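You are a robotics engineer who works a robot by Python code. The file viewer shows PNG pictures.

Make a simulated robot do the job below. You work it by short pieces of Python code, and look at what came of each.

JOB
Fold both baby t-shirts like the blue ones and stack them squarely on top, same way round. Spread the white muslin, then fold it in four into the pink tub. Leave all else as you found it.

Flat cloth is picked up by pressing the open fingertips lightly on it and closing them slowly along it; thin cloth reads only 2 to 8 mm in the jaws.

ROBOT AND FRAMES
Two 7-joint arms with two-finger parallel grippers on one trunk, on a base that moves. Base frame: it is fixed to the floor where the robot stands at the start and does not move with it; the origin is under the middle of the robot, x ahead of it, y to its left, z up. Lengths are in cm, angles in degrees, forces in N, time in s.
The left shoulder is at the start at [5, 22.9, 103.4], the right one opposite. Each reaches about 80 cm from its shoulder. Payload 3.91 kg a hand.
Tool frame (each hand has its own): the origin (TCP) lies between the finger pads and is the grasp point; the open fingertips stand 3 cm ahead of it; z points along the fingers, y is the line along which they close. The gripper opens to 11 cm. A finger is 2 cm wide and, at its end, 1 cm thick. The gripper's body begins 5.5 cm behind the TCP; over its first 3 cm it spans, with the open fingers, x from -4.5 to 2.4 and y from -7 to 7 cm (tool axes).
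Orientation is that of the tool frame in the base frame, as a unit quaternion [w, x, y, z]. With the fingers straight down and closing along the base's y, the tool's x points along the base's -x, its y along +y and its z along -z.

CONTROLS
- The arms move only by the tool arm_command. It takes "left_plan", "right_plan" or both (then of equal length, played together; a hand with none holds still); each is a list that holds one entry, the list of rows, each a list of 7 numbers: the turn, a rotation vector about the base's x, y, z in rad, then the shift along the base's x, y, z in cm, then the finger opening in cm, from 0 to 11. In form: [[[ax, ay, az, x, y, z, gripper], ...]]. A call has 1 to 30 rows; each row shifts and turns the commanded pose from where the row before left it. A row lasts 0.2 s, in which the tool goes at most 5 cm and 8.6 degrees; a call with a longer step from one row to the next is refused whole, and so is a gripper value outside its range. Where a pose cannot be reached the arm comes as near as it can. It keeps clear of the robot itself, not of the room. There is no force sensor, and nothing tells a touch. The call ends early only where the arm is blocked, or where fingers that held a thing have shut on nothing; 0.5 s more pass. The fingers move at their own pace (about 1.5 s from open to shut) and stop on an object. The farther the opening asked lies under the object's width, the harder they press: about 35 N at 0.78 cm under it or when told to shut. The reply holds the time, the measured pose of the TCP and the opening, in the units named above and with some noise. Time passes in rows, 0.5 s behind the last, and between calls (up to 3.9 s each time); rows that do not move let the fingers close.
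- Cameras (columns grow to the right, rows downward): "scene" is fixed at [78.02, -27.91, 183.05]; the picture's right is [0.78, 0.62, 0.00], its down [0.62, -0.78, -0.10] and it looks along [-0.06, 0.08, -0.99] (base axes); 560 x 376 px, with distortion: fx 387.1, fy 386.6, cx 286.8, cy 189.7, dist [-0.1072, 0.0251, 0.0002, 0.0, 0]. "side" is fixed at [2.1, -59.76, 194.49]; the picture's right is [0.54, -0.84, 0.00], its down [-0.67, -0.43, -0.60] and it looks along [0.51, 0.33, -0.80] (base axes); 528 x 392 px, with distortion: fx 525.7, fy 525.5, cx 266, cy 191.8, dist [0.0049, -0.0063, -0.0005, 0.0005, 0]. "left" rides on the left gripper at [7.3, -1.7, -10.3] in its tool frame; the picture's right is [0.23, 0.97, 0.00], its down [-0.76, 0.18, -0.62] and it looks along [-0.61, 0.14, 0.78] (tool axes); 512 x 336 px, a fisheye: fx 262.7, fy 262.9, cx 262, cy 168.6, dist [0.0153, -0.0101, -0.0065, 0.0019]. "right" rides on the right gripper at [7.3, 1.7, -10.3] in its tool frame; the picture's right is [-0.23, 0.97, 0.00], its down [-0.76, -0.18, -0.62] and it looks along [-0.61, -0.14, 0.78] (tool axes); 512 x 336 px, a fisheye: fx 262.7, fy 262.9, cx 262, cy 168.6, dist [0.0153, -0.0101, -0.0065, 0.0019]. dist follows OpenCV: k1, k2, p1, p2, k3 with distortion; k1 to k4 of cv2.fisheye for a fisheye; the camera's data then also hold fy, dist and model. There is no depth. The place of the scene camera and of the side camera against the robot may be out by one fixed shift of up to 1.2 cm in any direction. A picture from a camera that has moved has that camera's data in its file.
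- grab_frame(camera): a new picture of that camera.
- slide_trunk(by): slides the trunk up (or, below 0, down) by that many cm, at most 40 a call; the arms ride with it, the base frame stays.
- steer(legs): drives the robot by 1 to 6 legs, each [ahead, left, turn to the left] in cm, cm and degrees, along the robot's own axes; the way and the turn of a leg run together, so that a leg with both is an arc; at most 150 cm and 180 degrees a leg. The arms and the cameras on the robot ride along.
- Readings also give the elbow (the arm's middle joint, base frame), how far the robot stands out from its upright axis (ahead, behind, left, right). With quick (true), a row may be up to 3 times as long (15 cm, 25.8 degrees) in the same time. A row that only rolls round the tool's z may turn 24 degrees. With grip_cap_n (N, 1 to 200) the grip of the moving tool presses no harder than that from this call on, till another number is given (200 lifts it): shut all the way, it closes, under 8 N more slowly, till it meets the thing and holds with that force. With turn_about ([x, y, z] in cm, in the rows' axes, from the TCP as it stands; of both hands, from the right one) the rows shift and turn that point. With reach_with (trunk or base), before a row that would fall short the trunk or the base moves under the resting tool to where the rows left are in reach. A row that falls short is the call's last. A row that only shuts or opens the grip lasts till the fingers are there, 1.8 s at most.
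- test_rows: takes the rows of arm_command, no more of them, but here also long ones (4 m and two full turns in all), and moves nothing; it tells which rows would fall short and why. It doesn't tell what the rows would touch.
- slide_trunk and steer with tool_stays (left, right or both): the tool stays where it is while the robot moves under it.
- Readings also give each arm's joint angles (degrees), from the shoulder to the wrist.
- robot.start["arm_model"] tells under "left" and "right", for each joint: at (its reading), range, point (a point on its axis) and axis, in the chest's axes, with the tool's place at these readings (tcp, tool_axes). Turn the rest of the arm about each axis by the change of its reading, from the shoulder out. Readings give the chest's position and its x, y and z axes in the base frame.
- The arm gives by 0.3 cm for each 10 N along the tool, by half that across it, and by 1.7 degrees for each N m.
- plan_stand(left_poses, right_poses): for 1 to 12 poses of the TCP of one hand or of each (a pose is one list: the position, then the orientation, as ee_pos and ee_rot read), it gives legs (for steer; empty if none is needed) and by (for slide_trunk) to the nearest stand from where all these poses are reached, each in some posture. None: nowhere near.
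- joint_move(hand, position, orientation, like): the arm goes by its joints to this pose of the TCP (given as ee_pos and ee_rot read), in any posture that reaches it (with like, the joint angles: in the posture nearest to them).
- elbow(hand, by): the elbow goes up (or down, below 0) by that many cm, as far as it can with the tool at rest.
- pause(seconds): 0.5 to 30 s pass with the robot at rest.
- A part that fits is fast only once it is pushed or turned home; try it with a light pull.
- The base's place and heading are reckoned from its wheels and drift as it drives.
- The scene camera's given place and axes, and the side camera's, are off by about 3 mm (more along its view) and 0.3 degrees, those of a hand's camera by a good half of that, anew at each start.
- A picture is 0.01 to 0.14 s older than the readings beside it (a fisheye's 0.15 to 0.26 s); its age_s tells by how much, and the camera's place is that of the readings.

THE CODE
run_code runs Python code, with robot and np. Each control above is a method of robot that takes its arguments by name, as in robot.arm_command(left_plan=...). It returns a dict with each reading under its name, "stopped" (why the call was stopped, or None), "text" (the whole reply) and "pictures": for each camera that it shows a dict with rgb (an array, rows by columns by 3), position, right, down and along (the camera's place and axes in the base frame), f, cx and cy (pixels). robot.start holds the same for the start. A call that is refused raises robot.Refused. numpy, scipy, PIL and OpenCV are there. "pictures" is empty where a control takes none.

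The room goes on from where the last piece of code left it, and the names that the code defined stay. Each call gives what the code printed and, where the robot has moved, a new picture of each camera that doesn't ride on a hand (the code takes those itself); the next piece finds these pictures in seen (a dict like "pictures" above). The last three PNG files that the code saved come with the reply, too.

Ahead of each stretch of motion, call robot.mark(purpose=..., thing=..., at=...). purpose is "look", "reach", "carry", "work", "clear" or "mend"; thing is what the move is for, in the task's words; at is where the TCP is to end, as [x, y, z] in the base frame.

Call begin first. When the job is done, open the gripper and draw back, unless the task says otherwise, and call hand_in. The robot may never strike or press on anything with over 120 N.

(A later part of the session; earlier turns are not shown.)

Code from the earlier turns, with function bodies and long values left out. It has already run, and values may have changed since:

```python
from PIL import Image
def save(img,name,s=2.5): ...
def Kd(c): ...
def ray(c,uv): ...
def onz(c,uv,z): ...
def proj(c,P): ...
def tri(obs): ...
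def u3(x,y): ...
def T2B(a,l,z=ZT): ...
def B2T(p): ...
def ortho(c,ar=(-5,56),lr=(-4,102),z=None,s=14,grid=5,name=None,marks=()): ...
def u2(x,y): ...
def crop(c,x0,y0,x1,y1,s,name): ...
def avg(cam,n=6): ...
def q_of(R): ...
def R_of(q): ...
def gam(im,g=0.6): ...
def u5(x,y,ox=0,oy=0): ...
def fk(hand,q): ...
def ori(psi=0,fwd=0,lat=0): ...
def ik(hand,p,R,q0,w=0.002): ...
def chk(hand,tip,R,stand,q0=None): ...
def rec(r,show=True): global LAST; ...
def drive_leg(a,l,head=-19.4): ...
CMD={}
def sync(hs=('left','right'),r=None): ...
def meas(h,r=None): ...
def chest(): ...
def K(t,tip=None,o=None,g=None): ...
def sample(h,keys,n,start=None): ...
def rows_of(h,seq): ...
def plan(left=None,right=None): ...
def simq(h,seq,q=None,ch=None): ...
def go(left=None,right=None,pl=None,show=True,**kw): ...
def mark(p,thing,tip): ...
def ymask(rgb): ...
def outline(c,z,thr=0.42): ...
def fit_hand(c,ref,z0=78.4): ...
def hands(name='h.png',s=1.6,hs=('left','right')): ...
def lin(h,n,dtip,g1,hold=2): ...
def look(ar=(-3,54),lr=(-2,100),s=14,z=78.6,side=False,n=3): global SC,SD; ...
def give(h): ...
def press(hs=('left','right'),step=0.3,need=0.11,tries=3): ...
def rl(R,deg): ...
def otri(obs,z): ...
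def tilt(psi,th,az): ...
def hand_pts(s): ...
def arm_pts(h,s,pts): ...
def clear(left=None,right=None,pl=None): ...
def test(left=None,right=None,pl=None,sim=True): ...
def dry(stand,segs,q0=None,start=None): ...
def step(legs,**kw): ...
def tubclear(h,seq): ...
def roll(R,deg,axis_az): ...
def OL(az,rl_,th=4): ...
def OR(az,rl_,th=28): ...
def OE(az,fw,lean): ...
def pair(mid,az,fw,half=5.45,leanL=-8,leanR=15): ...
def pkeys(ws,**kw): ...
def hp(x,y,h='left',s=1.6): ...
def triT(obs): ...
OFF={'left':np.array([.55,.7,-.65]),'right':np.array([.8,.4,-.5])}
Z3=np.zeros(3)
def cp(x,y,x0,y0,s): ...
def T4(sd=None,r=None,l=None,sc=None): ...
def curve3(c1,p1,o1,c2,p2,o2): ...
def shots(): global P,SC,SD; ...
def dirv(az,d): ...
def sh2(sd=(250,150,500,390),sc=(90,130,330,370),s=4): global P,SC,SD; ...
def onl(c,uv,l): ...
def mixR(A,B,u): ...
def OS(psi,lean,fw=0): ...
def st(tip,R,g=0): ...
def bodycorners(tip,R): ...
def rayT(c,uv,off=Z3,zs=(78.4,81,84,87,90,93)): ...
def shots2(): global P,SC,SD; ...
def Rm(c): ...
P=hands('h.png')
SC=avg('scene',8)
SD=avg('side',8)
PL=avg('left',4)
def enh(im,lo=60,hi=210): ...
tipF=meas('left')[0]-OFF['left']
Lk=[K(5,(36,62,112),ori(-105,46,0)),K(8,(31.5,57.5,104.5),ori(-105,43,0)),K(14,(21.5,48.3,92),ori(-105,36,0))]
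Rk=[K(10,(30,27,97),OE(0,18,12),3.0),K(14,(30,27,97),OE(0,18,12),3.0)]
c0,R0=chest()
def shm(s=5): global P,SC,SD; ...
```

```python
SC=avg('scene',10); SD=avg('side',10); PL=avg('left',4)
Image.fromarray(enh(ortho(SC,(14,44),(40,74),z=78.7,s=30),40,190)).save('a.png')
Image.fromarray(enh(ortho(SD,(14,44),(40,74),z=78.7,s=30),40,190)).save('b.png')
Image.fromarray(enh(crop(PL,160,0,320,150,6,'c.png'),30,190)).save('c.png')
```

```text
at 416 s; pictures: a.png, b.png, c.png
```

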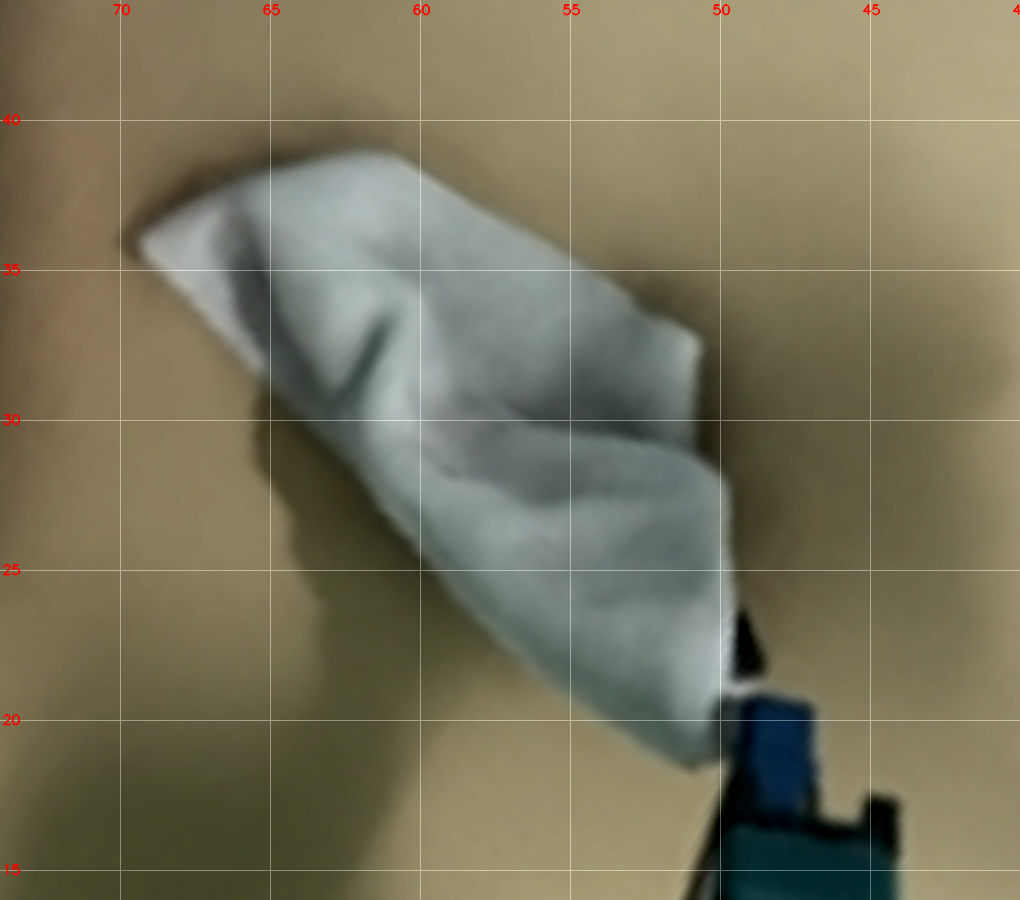

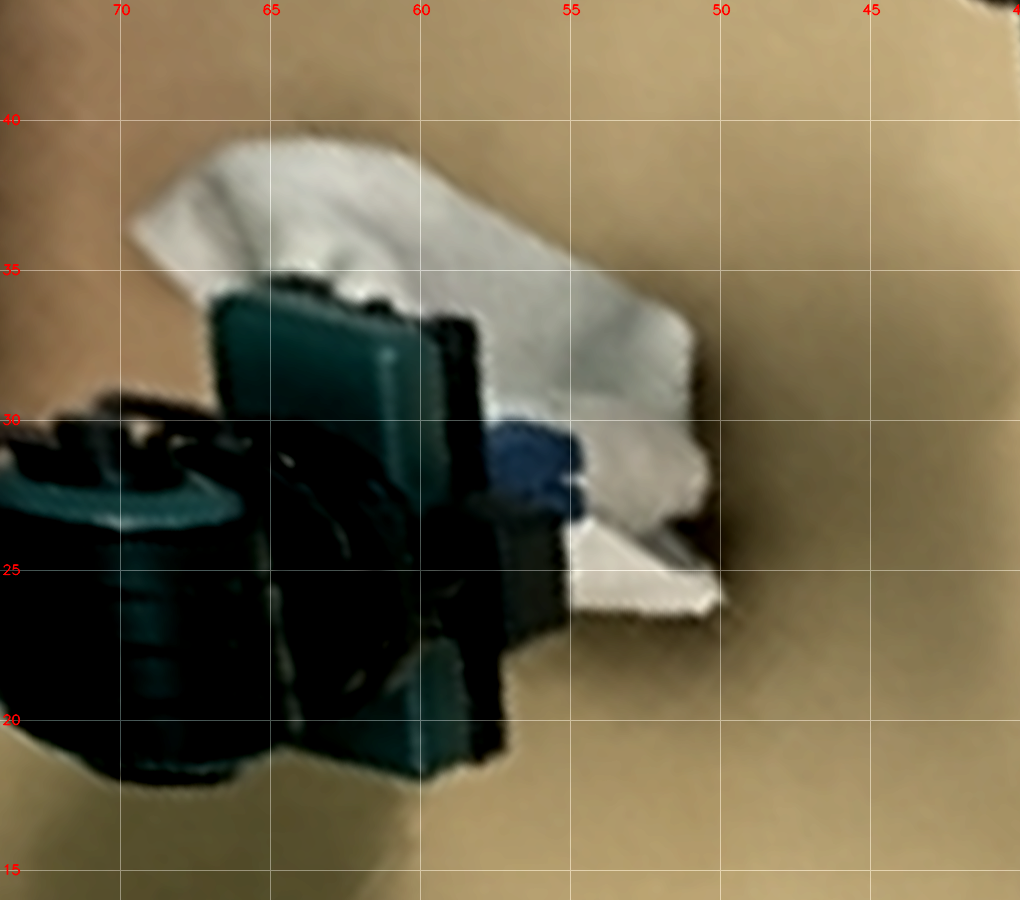

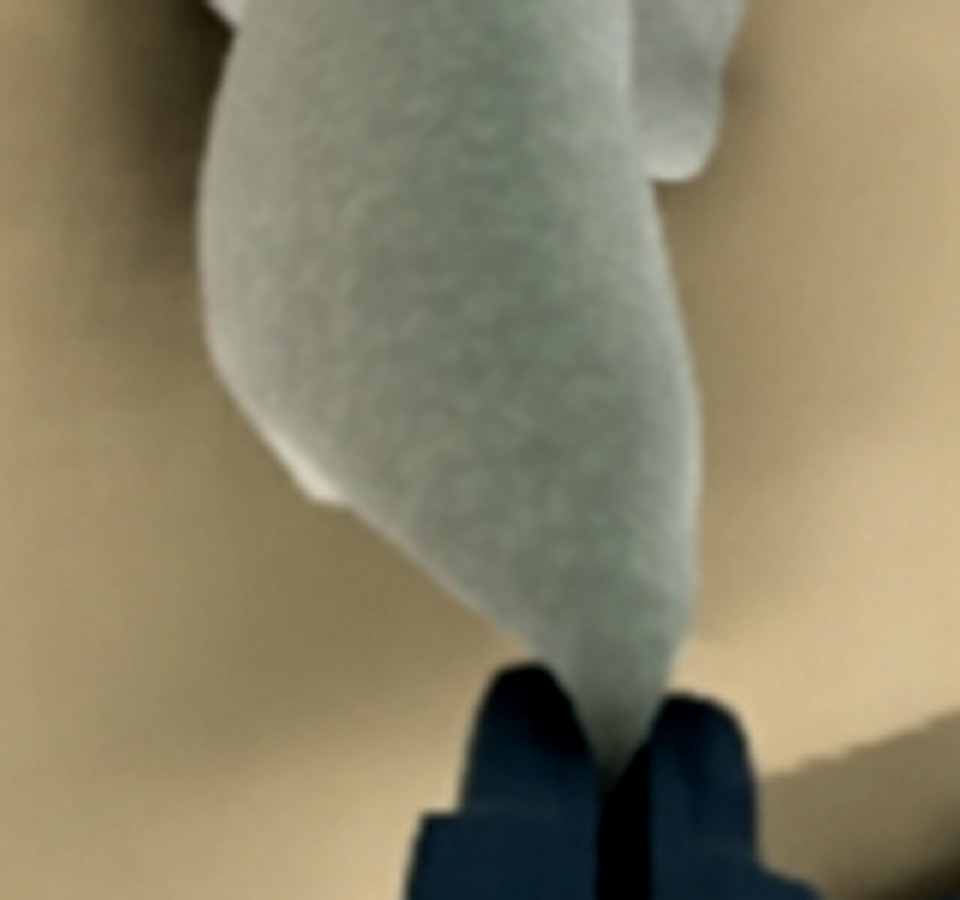

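```python
mark('mend','white muslin: lay with the wings on top',(35,67,84))
Lk=[K(4,(21,47.5,103),ori(-105,38,0)),K(9,(18,43,117),ori(-105,38,0))]
test(Lk,None); go(Lk,None)
robot.pause(seconds=1.0)
SC=avg('scene',4); SD=avg('side',4); P=hands('h.png')
Image.fromarray(enh(crop(SC,190,110,340,260,6,'b.png'),30,200)).save('b.png'); Image.fromarray(enh(crop(SD,230,80,380,260,5,'c.png'),30,200)).save('c.png')
```

```text
left rows 9 max step 3.19 max turn 0.5
  ik err 0.0 end q [129.  15. -86. 102.  92. -92. -20.] elbow l range 73 77 end elbow [  2.  73. 131.]
every row is in reach
clear: arms 10.3 (row 3), left wall 14.8, back wall 17.8, lowest body z 97.5
t 418.0 stop None base [26.72, -12.1, -16.8] out [58.0, 30.0, 34.0, 50.0] chest z 111.52
  left tip [ 17.93  43.01 117.  ] gap 0.23 q [129.1, 14.6, -86.6, 101.8, 92.2, -91.7, -19.9] elbow [  2.  73. 131.]
  right tip [30.   27.13 97.06] gap 2.9 q [78.4, 43.4, -62.9, 97.0, -103.2, 89.3, -40.0] elbow [  5.   1. 108.]
   left meas-cmd [-0.07  0.01 -0.  ] ang 0.3
at 419 s; pictures: scene, side, h.png, b.png, c.png
```

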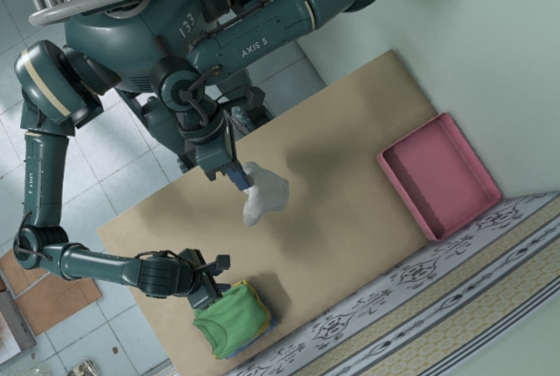

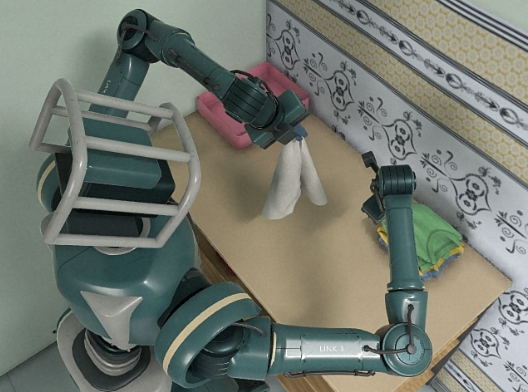

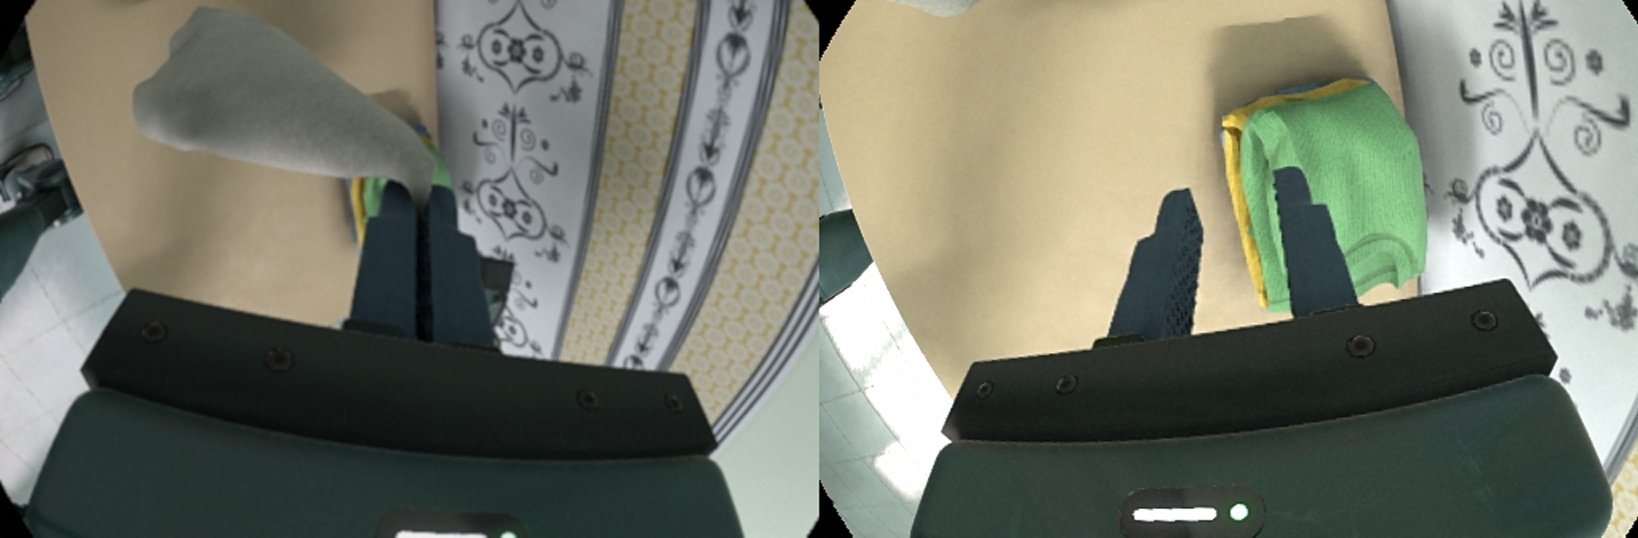

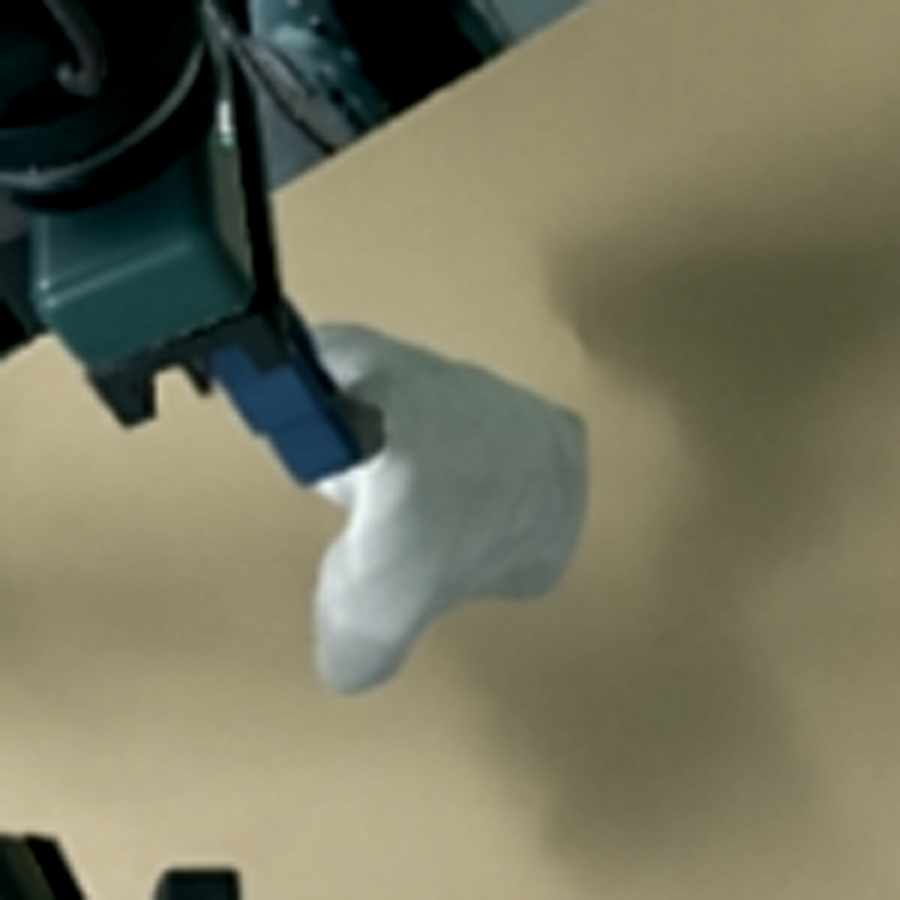

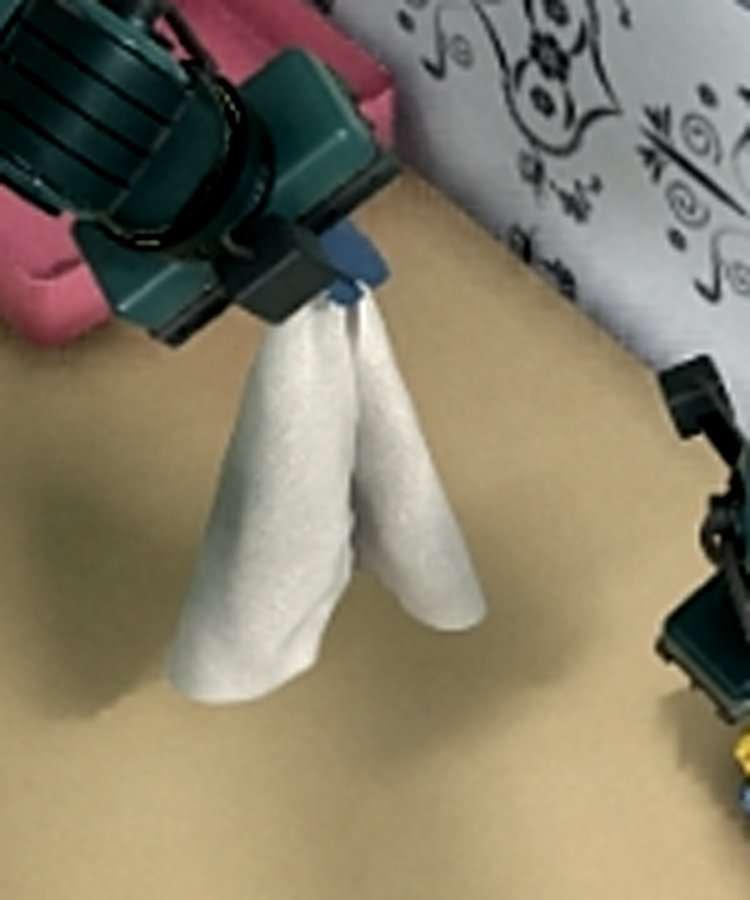

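```python
SC=avg('scene',8); SD=avg('side',8); PL=avg('left',4); PR=avg('right',4)
tipF=meas('left')[0]-OFF['left']; print(tipF)
def enh2(im,lo,hi):
    g=np.asarray(im,float).mean(2); return (np.clip((g-lo)/(hi-lo),0,1)*255).astype(np.uint8)
Image.fromarray(enh2(crop(SC,230,155,300,235,12,'b.png'),80,200)).save('b.png'); Image.fromarray(enh2(crop(SD,250,125,340,230,10,'c.png'),90,200)).save('c.png')
Image.fromarray(enh(crop(PL,70,0,300,130,5,'a.png'),40,170)).save('a.png')
```

```text
[ 17.383669    42.31375699 117.64970482]
at 424 s; pictures: b.png, c.png, a.png
```

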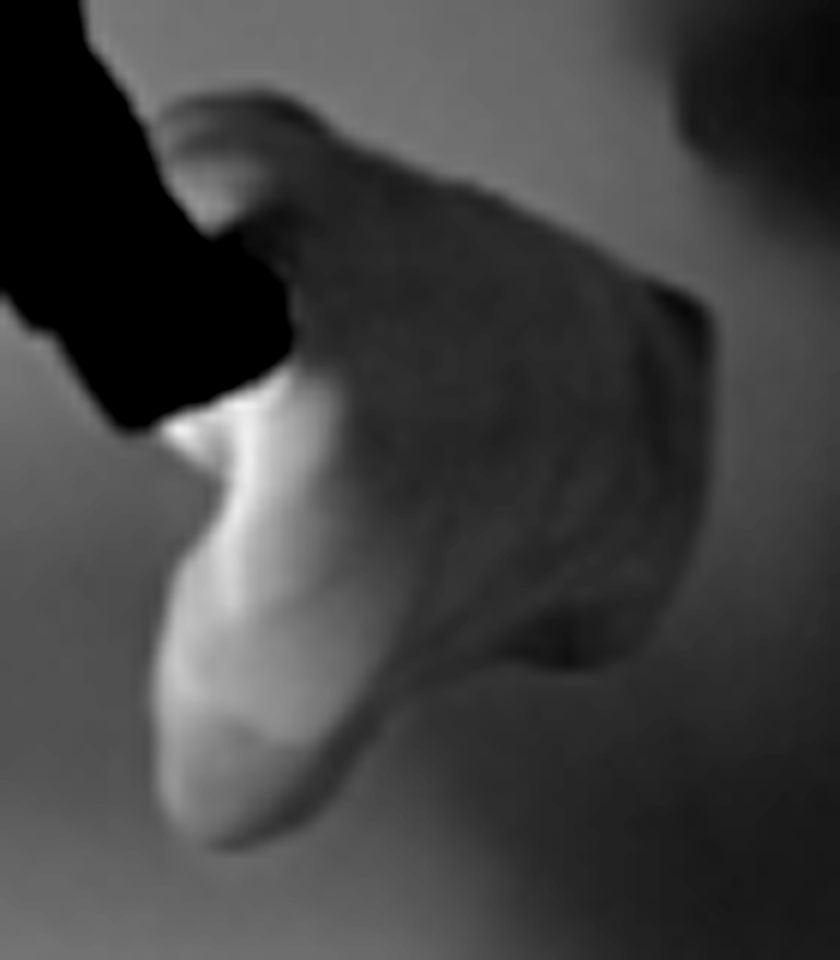

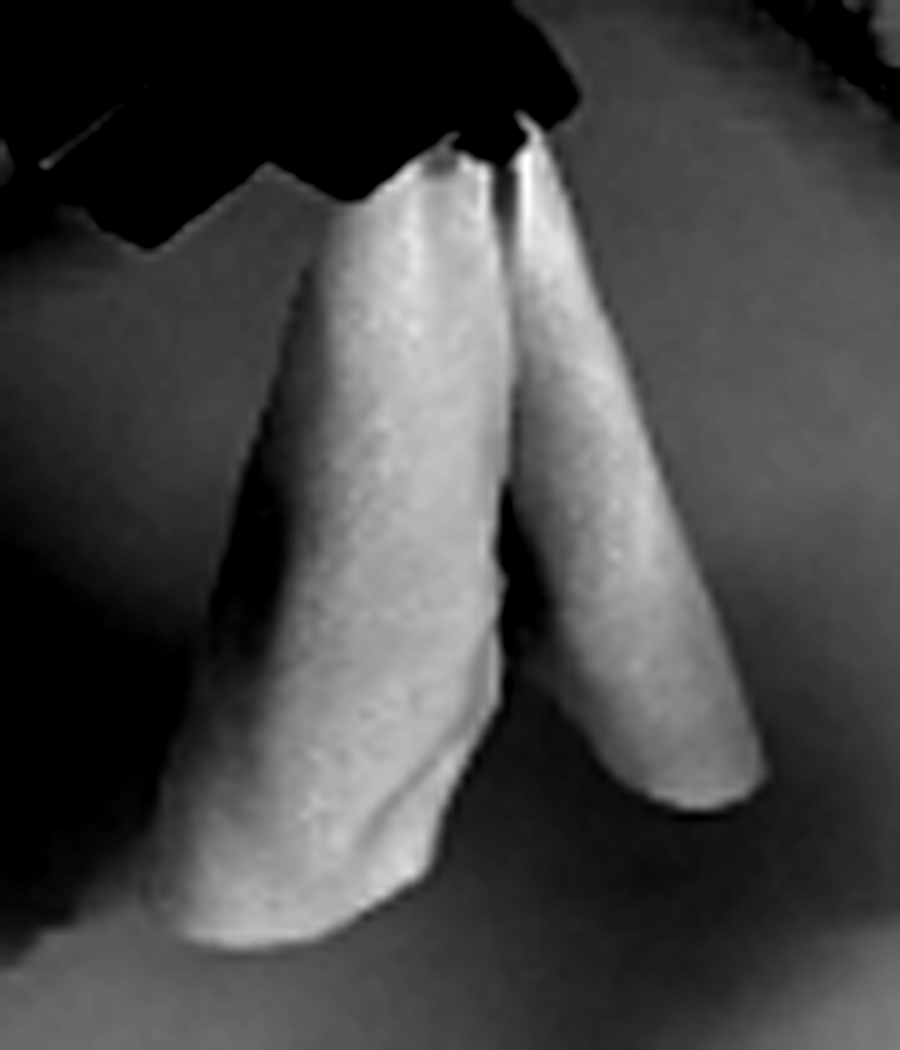

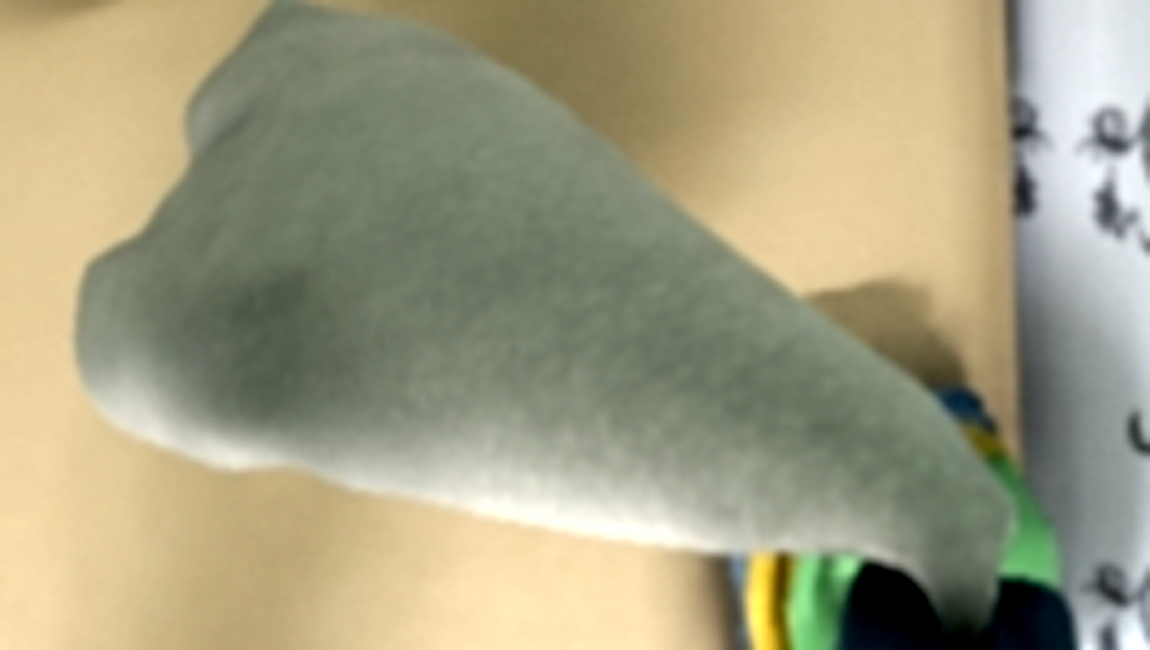

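```python
def sc_(x,y): return (SC,cp(x,y,230,155,12),Z3)
def sd_(x,y): return (SD,cp(x,y,250,125,10),Z3)
def pl_(x,y): return (PL,cp(x,y,70,0,5),OFF['left'])
for nm,obs in (('back corner',[sc_(712,315),pl_(280,0)]),('back corner b',[sc_(712,315),pl_(188,115)]),('back2',[sc_(620,662),pl_(280,0)]),('lobe1 left',[sd_(160,915),sc_(240,92),pl_(78,340)]),('lobe1 right',[sd_(430,875),sc_(215,470)]),('lobe2',[sd_(750,795),sc_(215,848)])):
    p,e=triT(obs); print(nm,p,e,np.linalg.norm(p-tipF).round(1))
for nm,(c,uv,off) in (('SC bc',sc_(712,315)),('SC b2',sc_(620,662)),('L a',pl_(280,0)),('L b',pl_(188,115)),('L c',pl_(430,30)),('SD r',sd_(430,875)),('SD k',sd_(500,700))):
    print(nm,rayT(c,uv,off,zs=(82,86,90,94,98,102)))
```

```text
back corner [17.4 51.6 84.7] [0.19, 0.19] 34.2
back corner b [15.7 50.3 77.2] [2.19, 2.19] 41.3
back2 [21.4 49.3 64.6] [2.85, 2.85] 53.7
lobe1 left [ 9.5 44.8 93.1] [0.35, 0.91, 0.71] 25.9
lobe1 right [15.6 41.5 92.8] [0.17, 0.17] 24.9
lobe2 [22.  37.7 94.6] [0.11, 0.11] 24.0
SC bc [[17.2, 52.0, 82.0], [17.6, 51.7, 86.0], [18.0, 51.4, 90.0], [18.4, 51.1, 94.0], [18.8, 50.8, 98.0], [19.3, 50.5, 102.0]]
SC b2 [[22.5, 46.2, 82.0], [22.8, 46.1, 86.0], [23.0, 46.1, 90.0], [23.2, 46.0, 94.0], [23.4, 46.0, 98.0], [23.6, 45.9, 102.0]]
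L a [[17.9, 51.5, 82.0], [17.2, 51.3, 86.0], [16.4, 51.2, 90.0], [15.7, 51.0, 94.0], [15.0, 50.9, 98.0], [14.2, 50.7, 102.0]]
L b [[14.3, 48.5, 82.0], [13.9, 48.6, 86.0], [13.4, 48.7, 90.0], [13.0, 48.8, 94.0], [12.6, 48.9, 98.0], [12.1, 49.0, 102.0]]
L c [[22.8, 49.3, 82.0], [21.7, 49.3, 86.0], [20.5, 49.4, 90.0], [19.4, 49.4, 94.0], [18.2, 49.4, 98.0], [17.0, 49.5, 102.0]]
SD r [[20.6, 47.1, 82.0], [18.7, 45.1, 86.0], [16.8, 43.0, 90.0], [14.9, 40.9, 94.0], [13.0, 38.9, 98.0], [11.1, 36.8, 102.0]]
SD k [[25.8, 50.3, 82.0], [23.7, 48.2, 86.0], [21.6, 46.0, 90.0], [19.5, 43.8, 94.0], [17.4, 41.7, 98.0], [15.3, 39.5, 102.0]]
at 424 s; pictures: none, as the robot has not moved
```

```python
mark('reach','white muslin, second corner',(20,39,95))
RG=OE(8,0,72)
Rk=[K(5,(25.5,27,96.5),mixR(CMD['right']['R'],RG,0.55),4.0),K(9,(21.5,28.5,94.5),RG,4.5)]
test(None,Rk); go(None,Rk)
PR=avg('right',4); Image.fromarray(gam(crop(PR,80,0,420,230,3.5,'a.png'),0.9)).save('a.png')
SD=avg('side',4); SC=avg('scene',4); crop(SD,240,110,400,260,6,'c.png')
```

```text
right rows 9 max step 1.41 max turn 7.2
  ik err 0.0 end q [ 44.  52. -40.  88. -48.  77. -77.] elbow l range -4 0 end elbow [-4. -3. 98.]
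every row is in reach
clear: arms 12.9 (row 0), left wall 19.4, back wall 18.1, lowest body z 91.7
t 426.3 stop None base [26.72, -12.1, -16.8] out [54.0, 30.0, 34.0, 54.0] chest z 111.53
  left tip [ 17.97  43.05 117.  ] gap 0.23 q [129.1, 14.7, -86.6, 102.0, 92.1, -91.6, -19.8] elbow [  2.  73. 131.]
  right tip [21.57 28.53 94.6 ] gap 4.4 q [44.0, 52.0, -40.5, 87.5, -47.7, 77.1, -76.9] elbow [-3. -3. 98.]
   right meas-cmd [0.07 0.03 0.1 ] ang 0.1
at 426 s; pictures: scene, side, a.png, c.png
```

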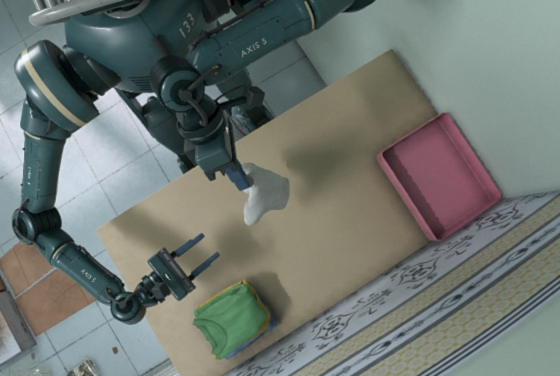

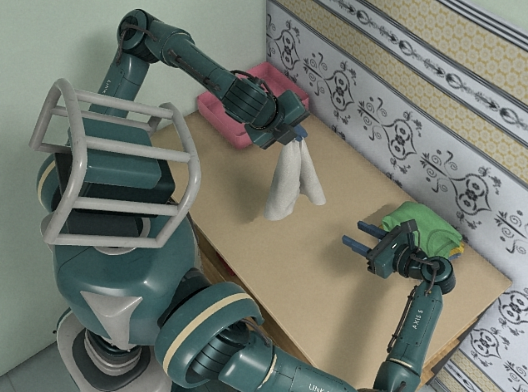

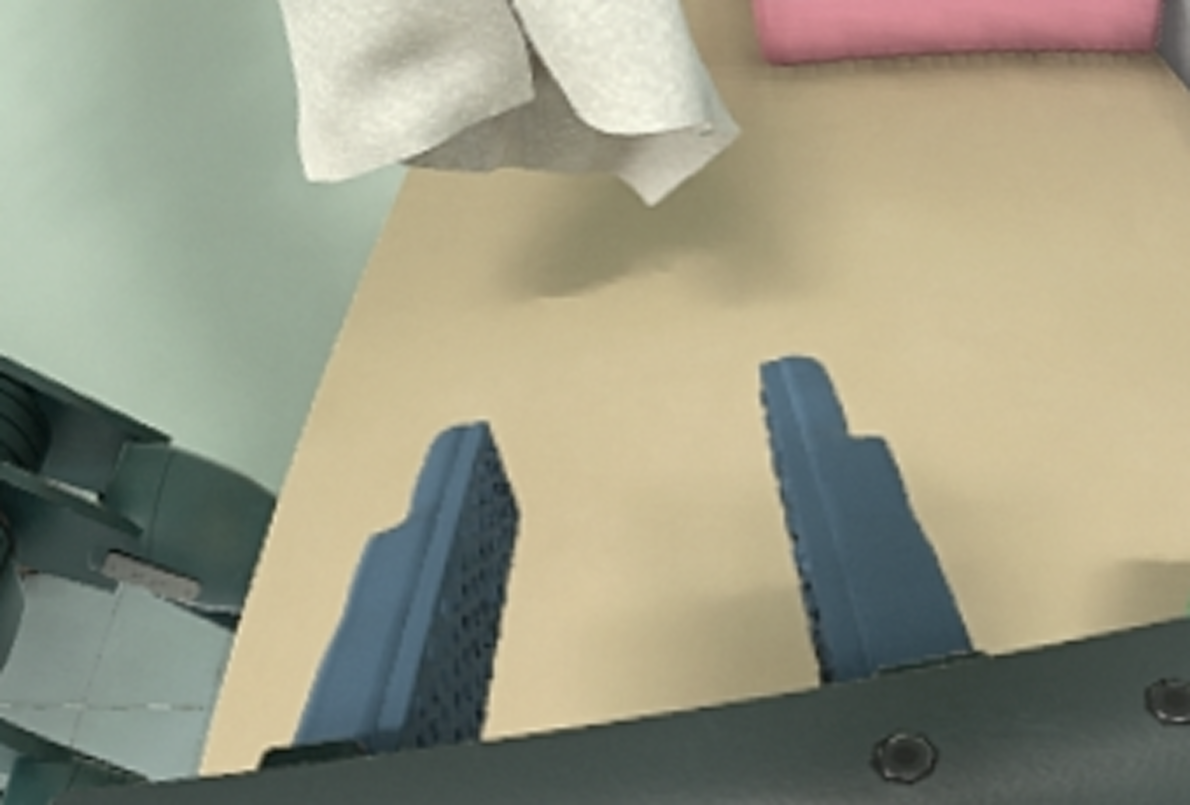

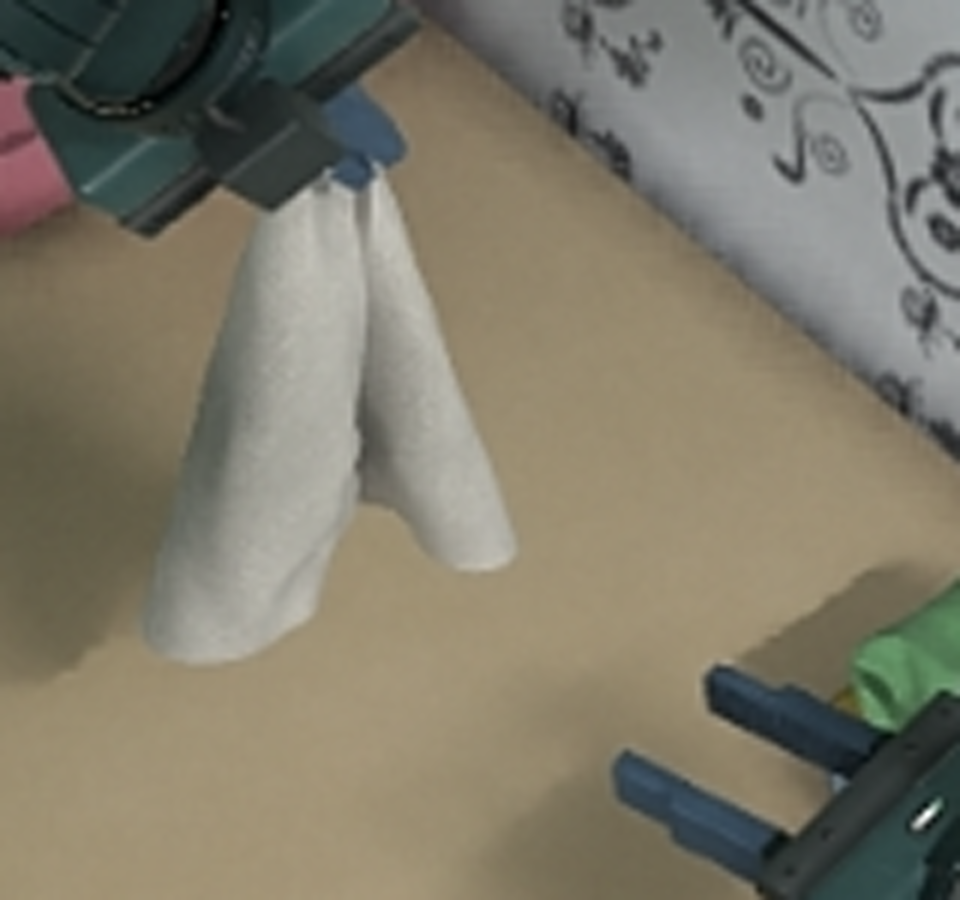

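```python
PR=avg('right',8); SD=avg('side',6); SC=avg('scene',6)
Image.fromarray(enh(crop(PR,150,0,305,70,8,'a.png'),90,255)).save('a.png')
tipF=meas('left')[0]-OFF['left']
def pr_(x,y): return (PR,cp(x,y,80,0,3.5),OFF['right'])
for nm,obs in (('lobe1 corner',[pr_(535,97),(SD,cp(315,612,240,110,6),Z3)]),('U1',[pr_(305,180),(SD,cp(150,645,240,110,6),Z3)]),('tail',[pr_(650,205),sc_(712,315)]),('tail b',[pr_(650,205),sc_(620,662)]),('c740',[pr_(740,130),sc_(620,662)]),('nose2',[pr_(640,133),(SD,cp(490,570,240,110,6),Z3),sc_(190,830)]),('back',[pr_(500,168),sc_(712,315)]),('back b',[pr_(615,175),sc_(712,315)])):
    p,e=triT(obs); print(nm,p,e,np.linalg.norm(p-tipF).round(1))
```

```text
lobe1 corner [16.1 42.  94. ] [1.2, 1.2] 23.7
U1 [ 8.6 43.5 93.7] [0.52, 0.52] 25.5
tail [17.5 51.8 84.3] [0.07, 0.07] 34.7
tail b [20.8 45.8 88.2] [2.08, 2.08] 29.8
c740 [22.6 46.1 90.5] [0.36, 0.36] 27.9
nose2 [21.  37.6 95.5] [0.47, 0.24, 0.66] 22.9
back [15.1 50.7 88.3] [2.82, 2.82] 30.6
back b [17.  51.6 86.2] [0.56, 0.56] 32.8
at 426 s; pictures: a.png
```

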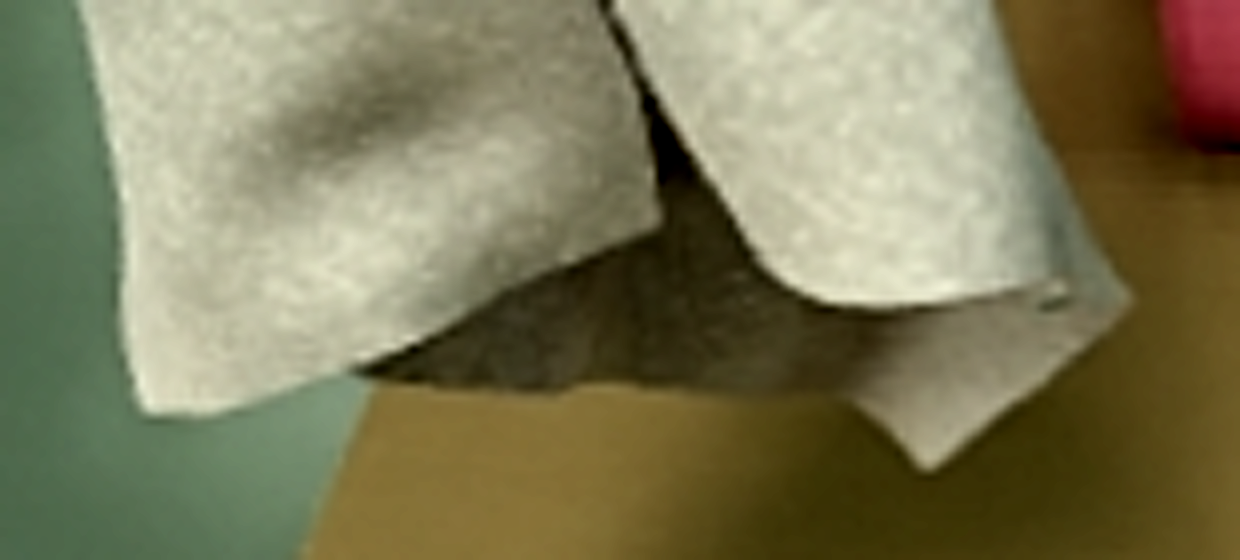

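```python
RG=OE(2,0,84)
Rk=[K(4,(22.2,34.8,95.6),RG,5.0)]
test(None,Rk); go(None,Rk)
PR2=avg('right',4); Image.fromarray(enh(crop(PR2,100,0,400,220,4,'a.png'),40,255)).save('a.png')
SD=avg('side',4); SC=avg('scene',4); crop(SD,260,150,360,250,9,'c.png'); crop(SC,200,170,290,260,10,'b.png')
```

```text
right rows 4 max step 1.85 max turn 3.4
  ik err 0.0 end q [ 38.  46. -38.  92. -45.  63. -78.] elbow l range -3 -1 end elbow [-4. -1. 95.]
every row is in reach
clear: arms 21.4 (row 3), left wall 19.4, back wall 21.6, lowest body z 88.4
t 427.6 stop None base [26.72, -12.1, -16.8] out [53.0, 30.0, 34.0, 52.0] chest z 111.44
  left tip [ 17.98  43.02 117.  ] gap 0.23 q [129.2, 14.7, -86.6, 101.9, 92.2, -91.7, -19.9] elbow [  2.  73. 131.]
  right tip [22.23 34.87 95.6 ] gap 5.0 q [38.4, 46.3, -39.6, 92.0, -43.6, 62.6, -78.2] elbow [-4. -1. 95.]
   right meas-cmd [0.03 0.07 0.  ] ang 0.1
at 428 s; pictures: scene, side, a.png, c.png, b.png
```

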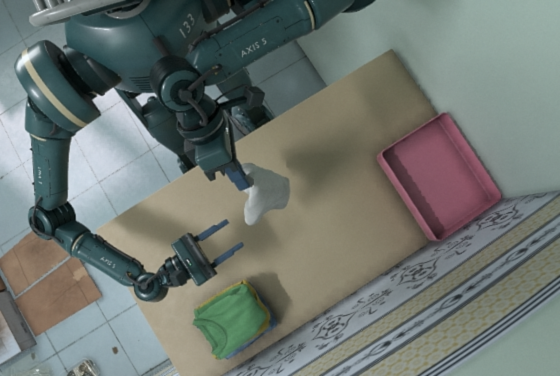

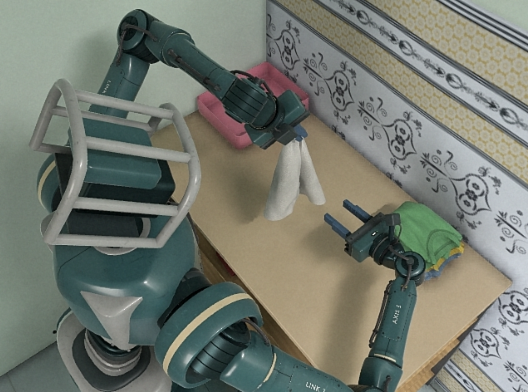

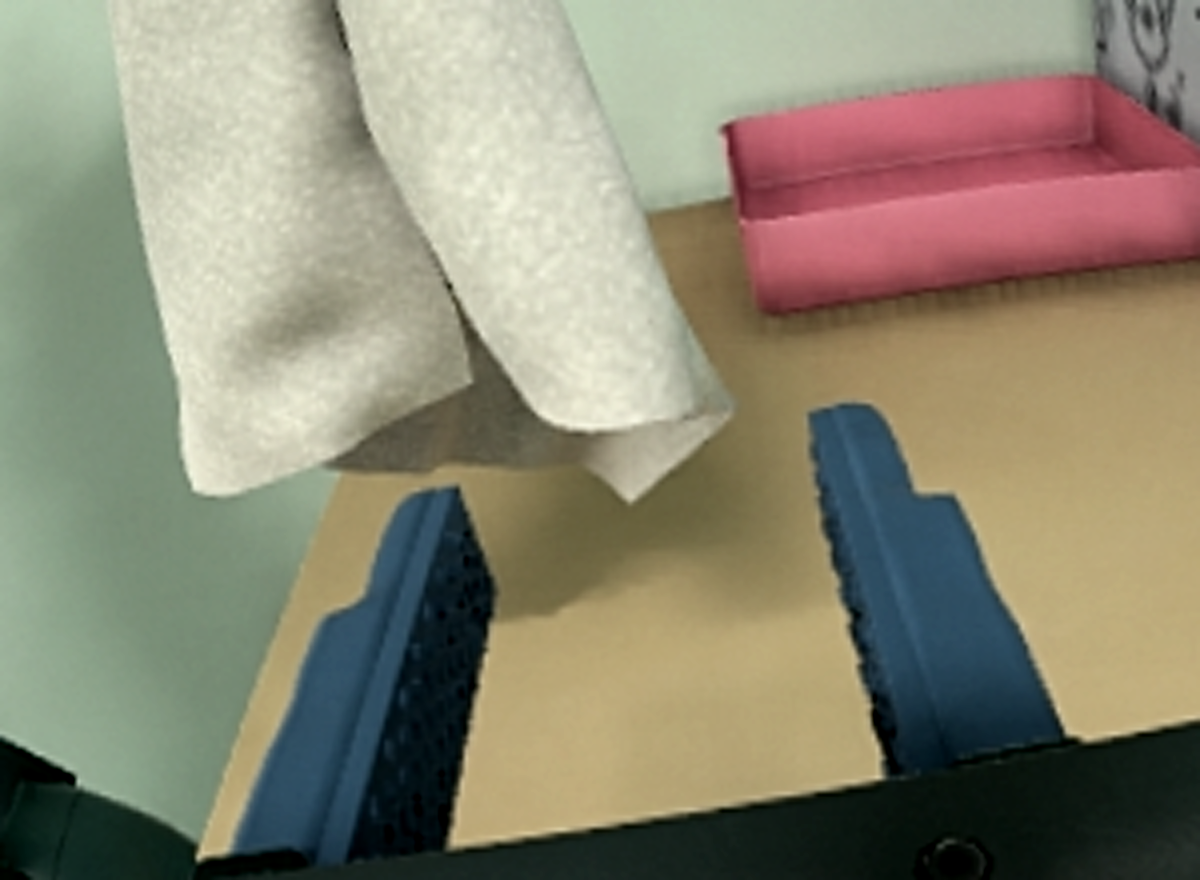

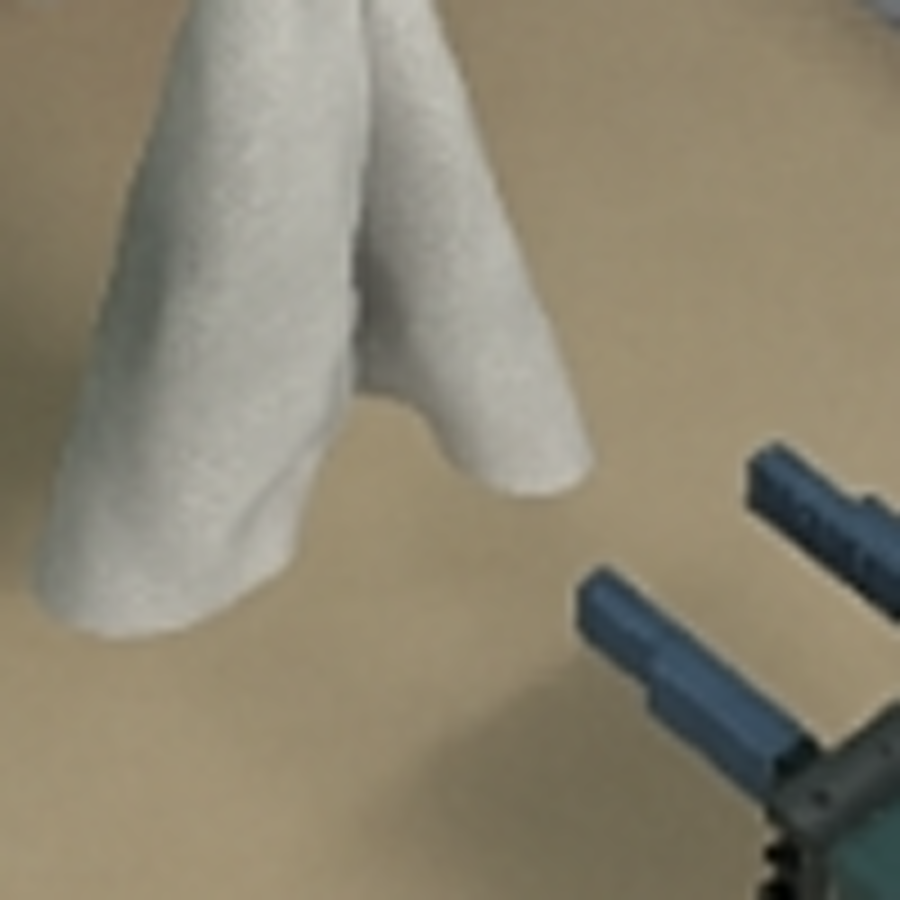

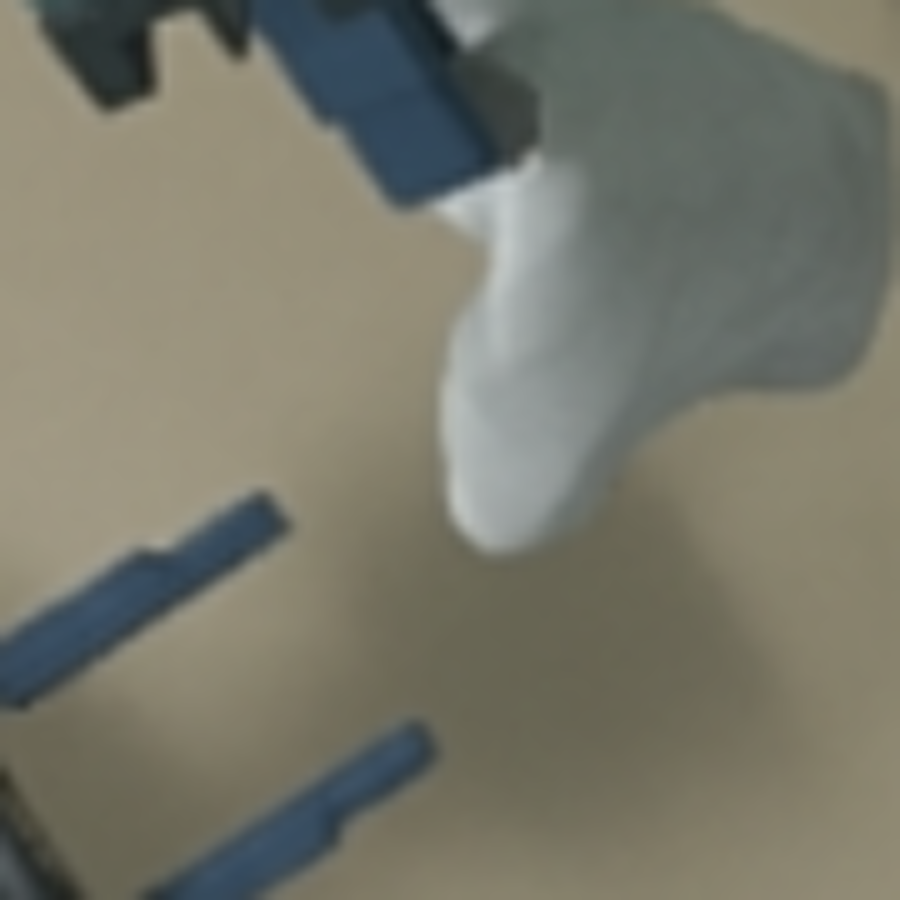

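```python
print(triT([(PR2,cp(600,432,100,0,4),OFF['right']),(SC,cp(480,540,200,170,10),Z3),(SD,cp(560,492,260,150,9),Z3)]))
print(triT([(PR2,cp(600,432,100,0,4),Z3),(PR,cp(630,134,80,0,3.5),Z3)]))
# fingertips as the fixed cameras see them
print('near finger',triT([(SC,cp(277,507,200,170,10),Z3),(SD,cp(590,578,260,150,9),Z3)]),'far finger',triT([(SC,cp(427,735,200,170,10),Z3),(SD,cp(762,455,260,150,9),Z3)]))
ortho(SC,(10,32),(28,54),z=95.5,s=36,grid=2,name='a.png');
```

```text
(array([21.2, 37.8, 95.3]), [0.58, 0.67, 0.12])
(array([21. , 39. , 94.4]), [0.19, 0.19])
near finger (array([18.9, 34.5, 97. ]), [0.01, 0.01]) far finger (array([25. , 34.7, 96.9]), [0.01, 0.01])
at 428 s; pictures: a.png
```

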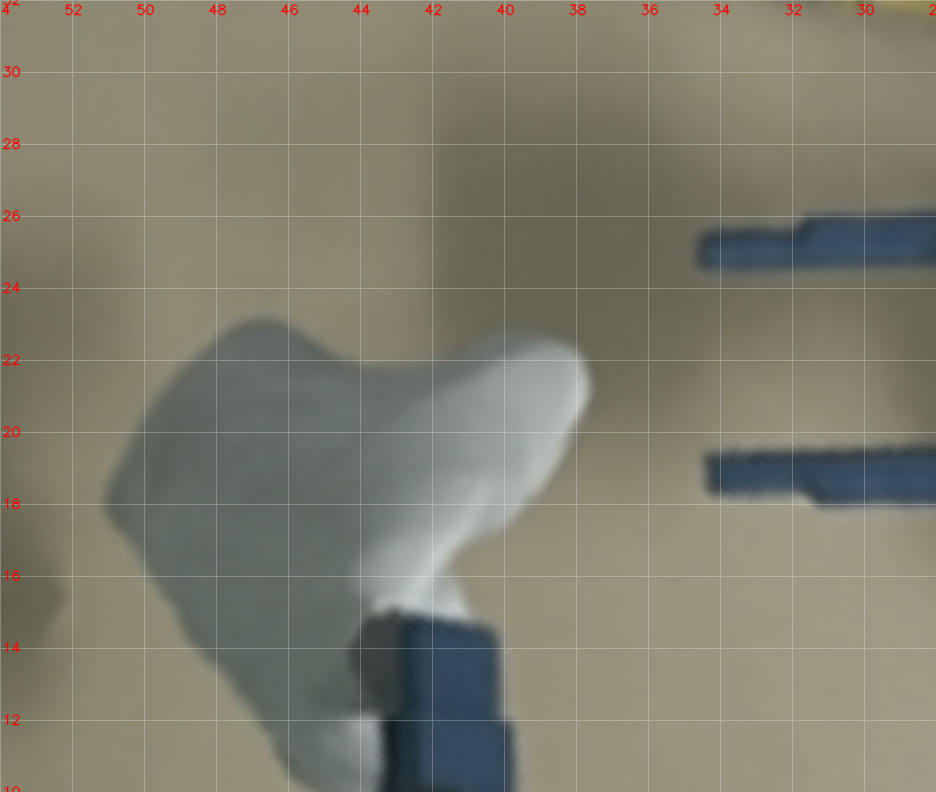

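```python
go(None,[K(3,(21.3,40.2,95.7),OE(5,0,84),4.8),K(9,(21.5,40.3,95.7),OE(5,0,84),0),K(12,(21.5,40.3,95.7),OE(5,0,84),0)])
PR2=avg('right',3); Image.fromarray(enh(crop(PR2,100,0,400,220,4,'a.png'),40,255)).save('a.png')
SD=avg('side',4); crop(SD,260,150,360,250,9,'c.png')
```

```text
t 431.5 stop None base [26.72, -12.1, -16.8] out [53.0, 30.0, 34.0, 49.0] chest z 111.44
  left tip [ 17.97  43.03 117.  ] gap 0.23 q [129.2, 14.7, -86.6, 101.9, 92.2, -91.7, -19.9] elbow [  2.  73. 131.]
  right tip [21.47 40.34 95.73] gap 0.21 q [41.5, 40.2, -43.8, 92.6, -47.7, 59.7, -75.0] elbow [-1.  2. 94.]
   right meas-cmd [-0.03  0.04  0.03] ang 0.2
at 432 s; pictures: scene, side, a.png, c.png
```

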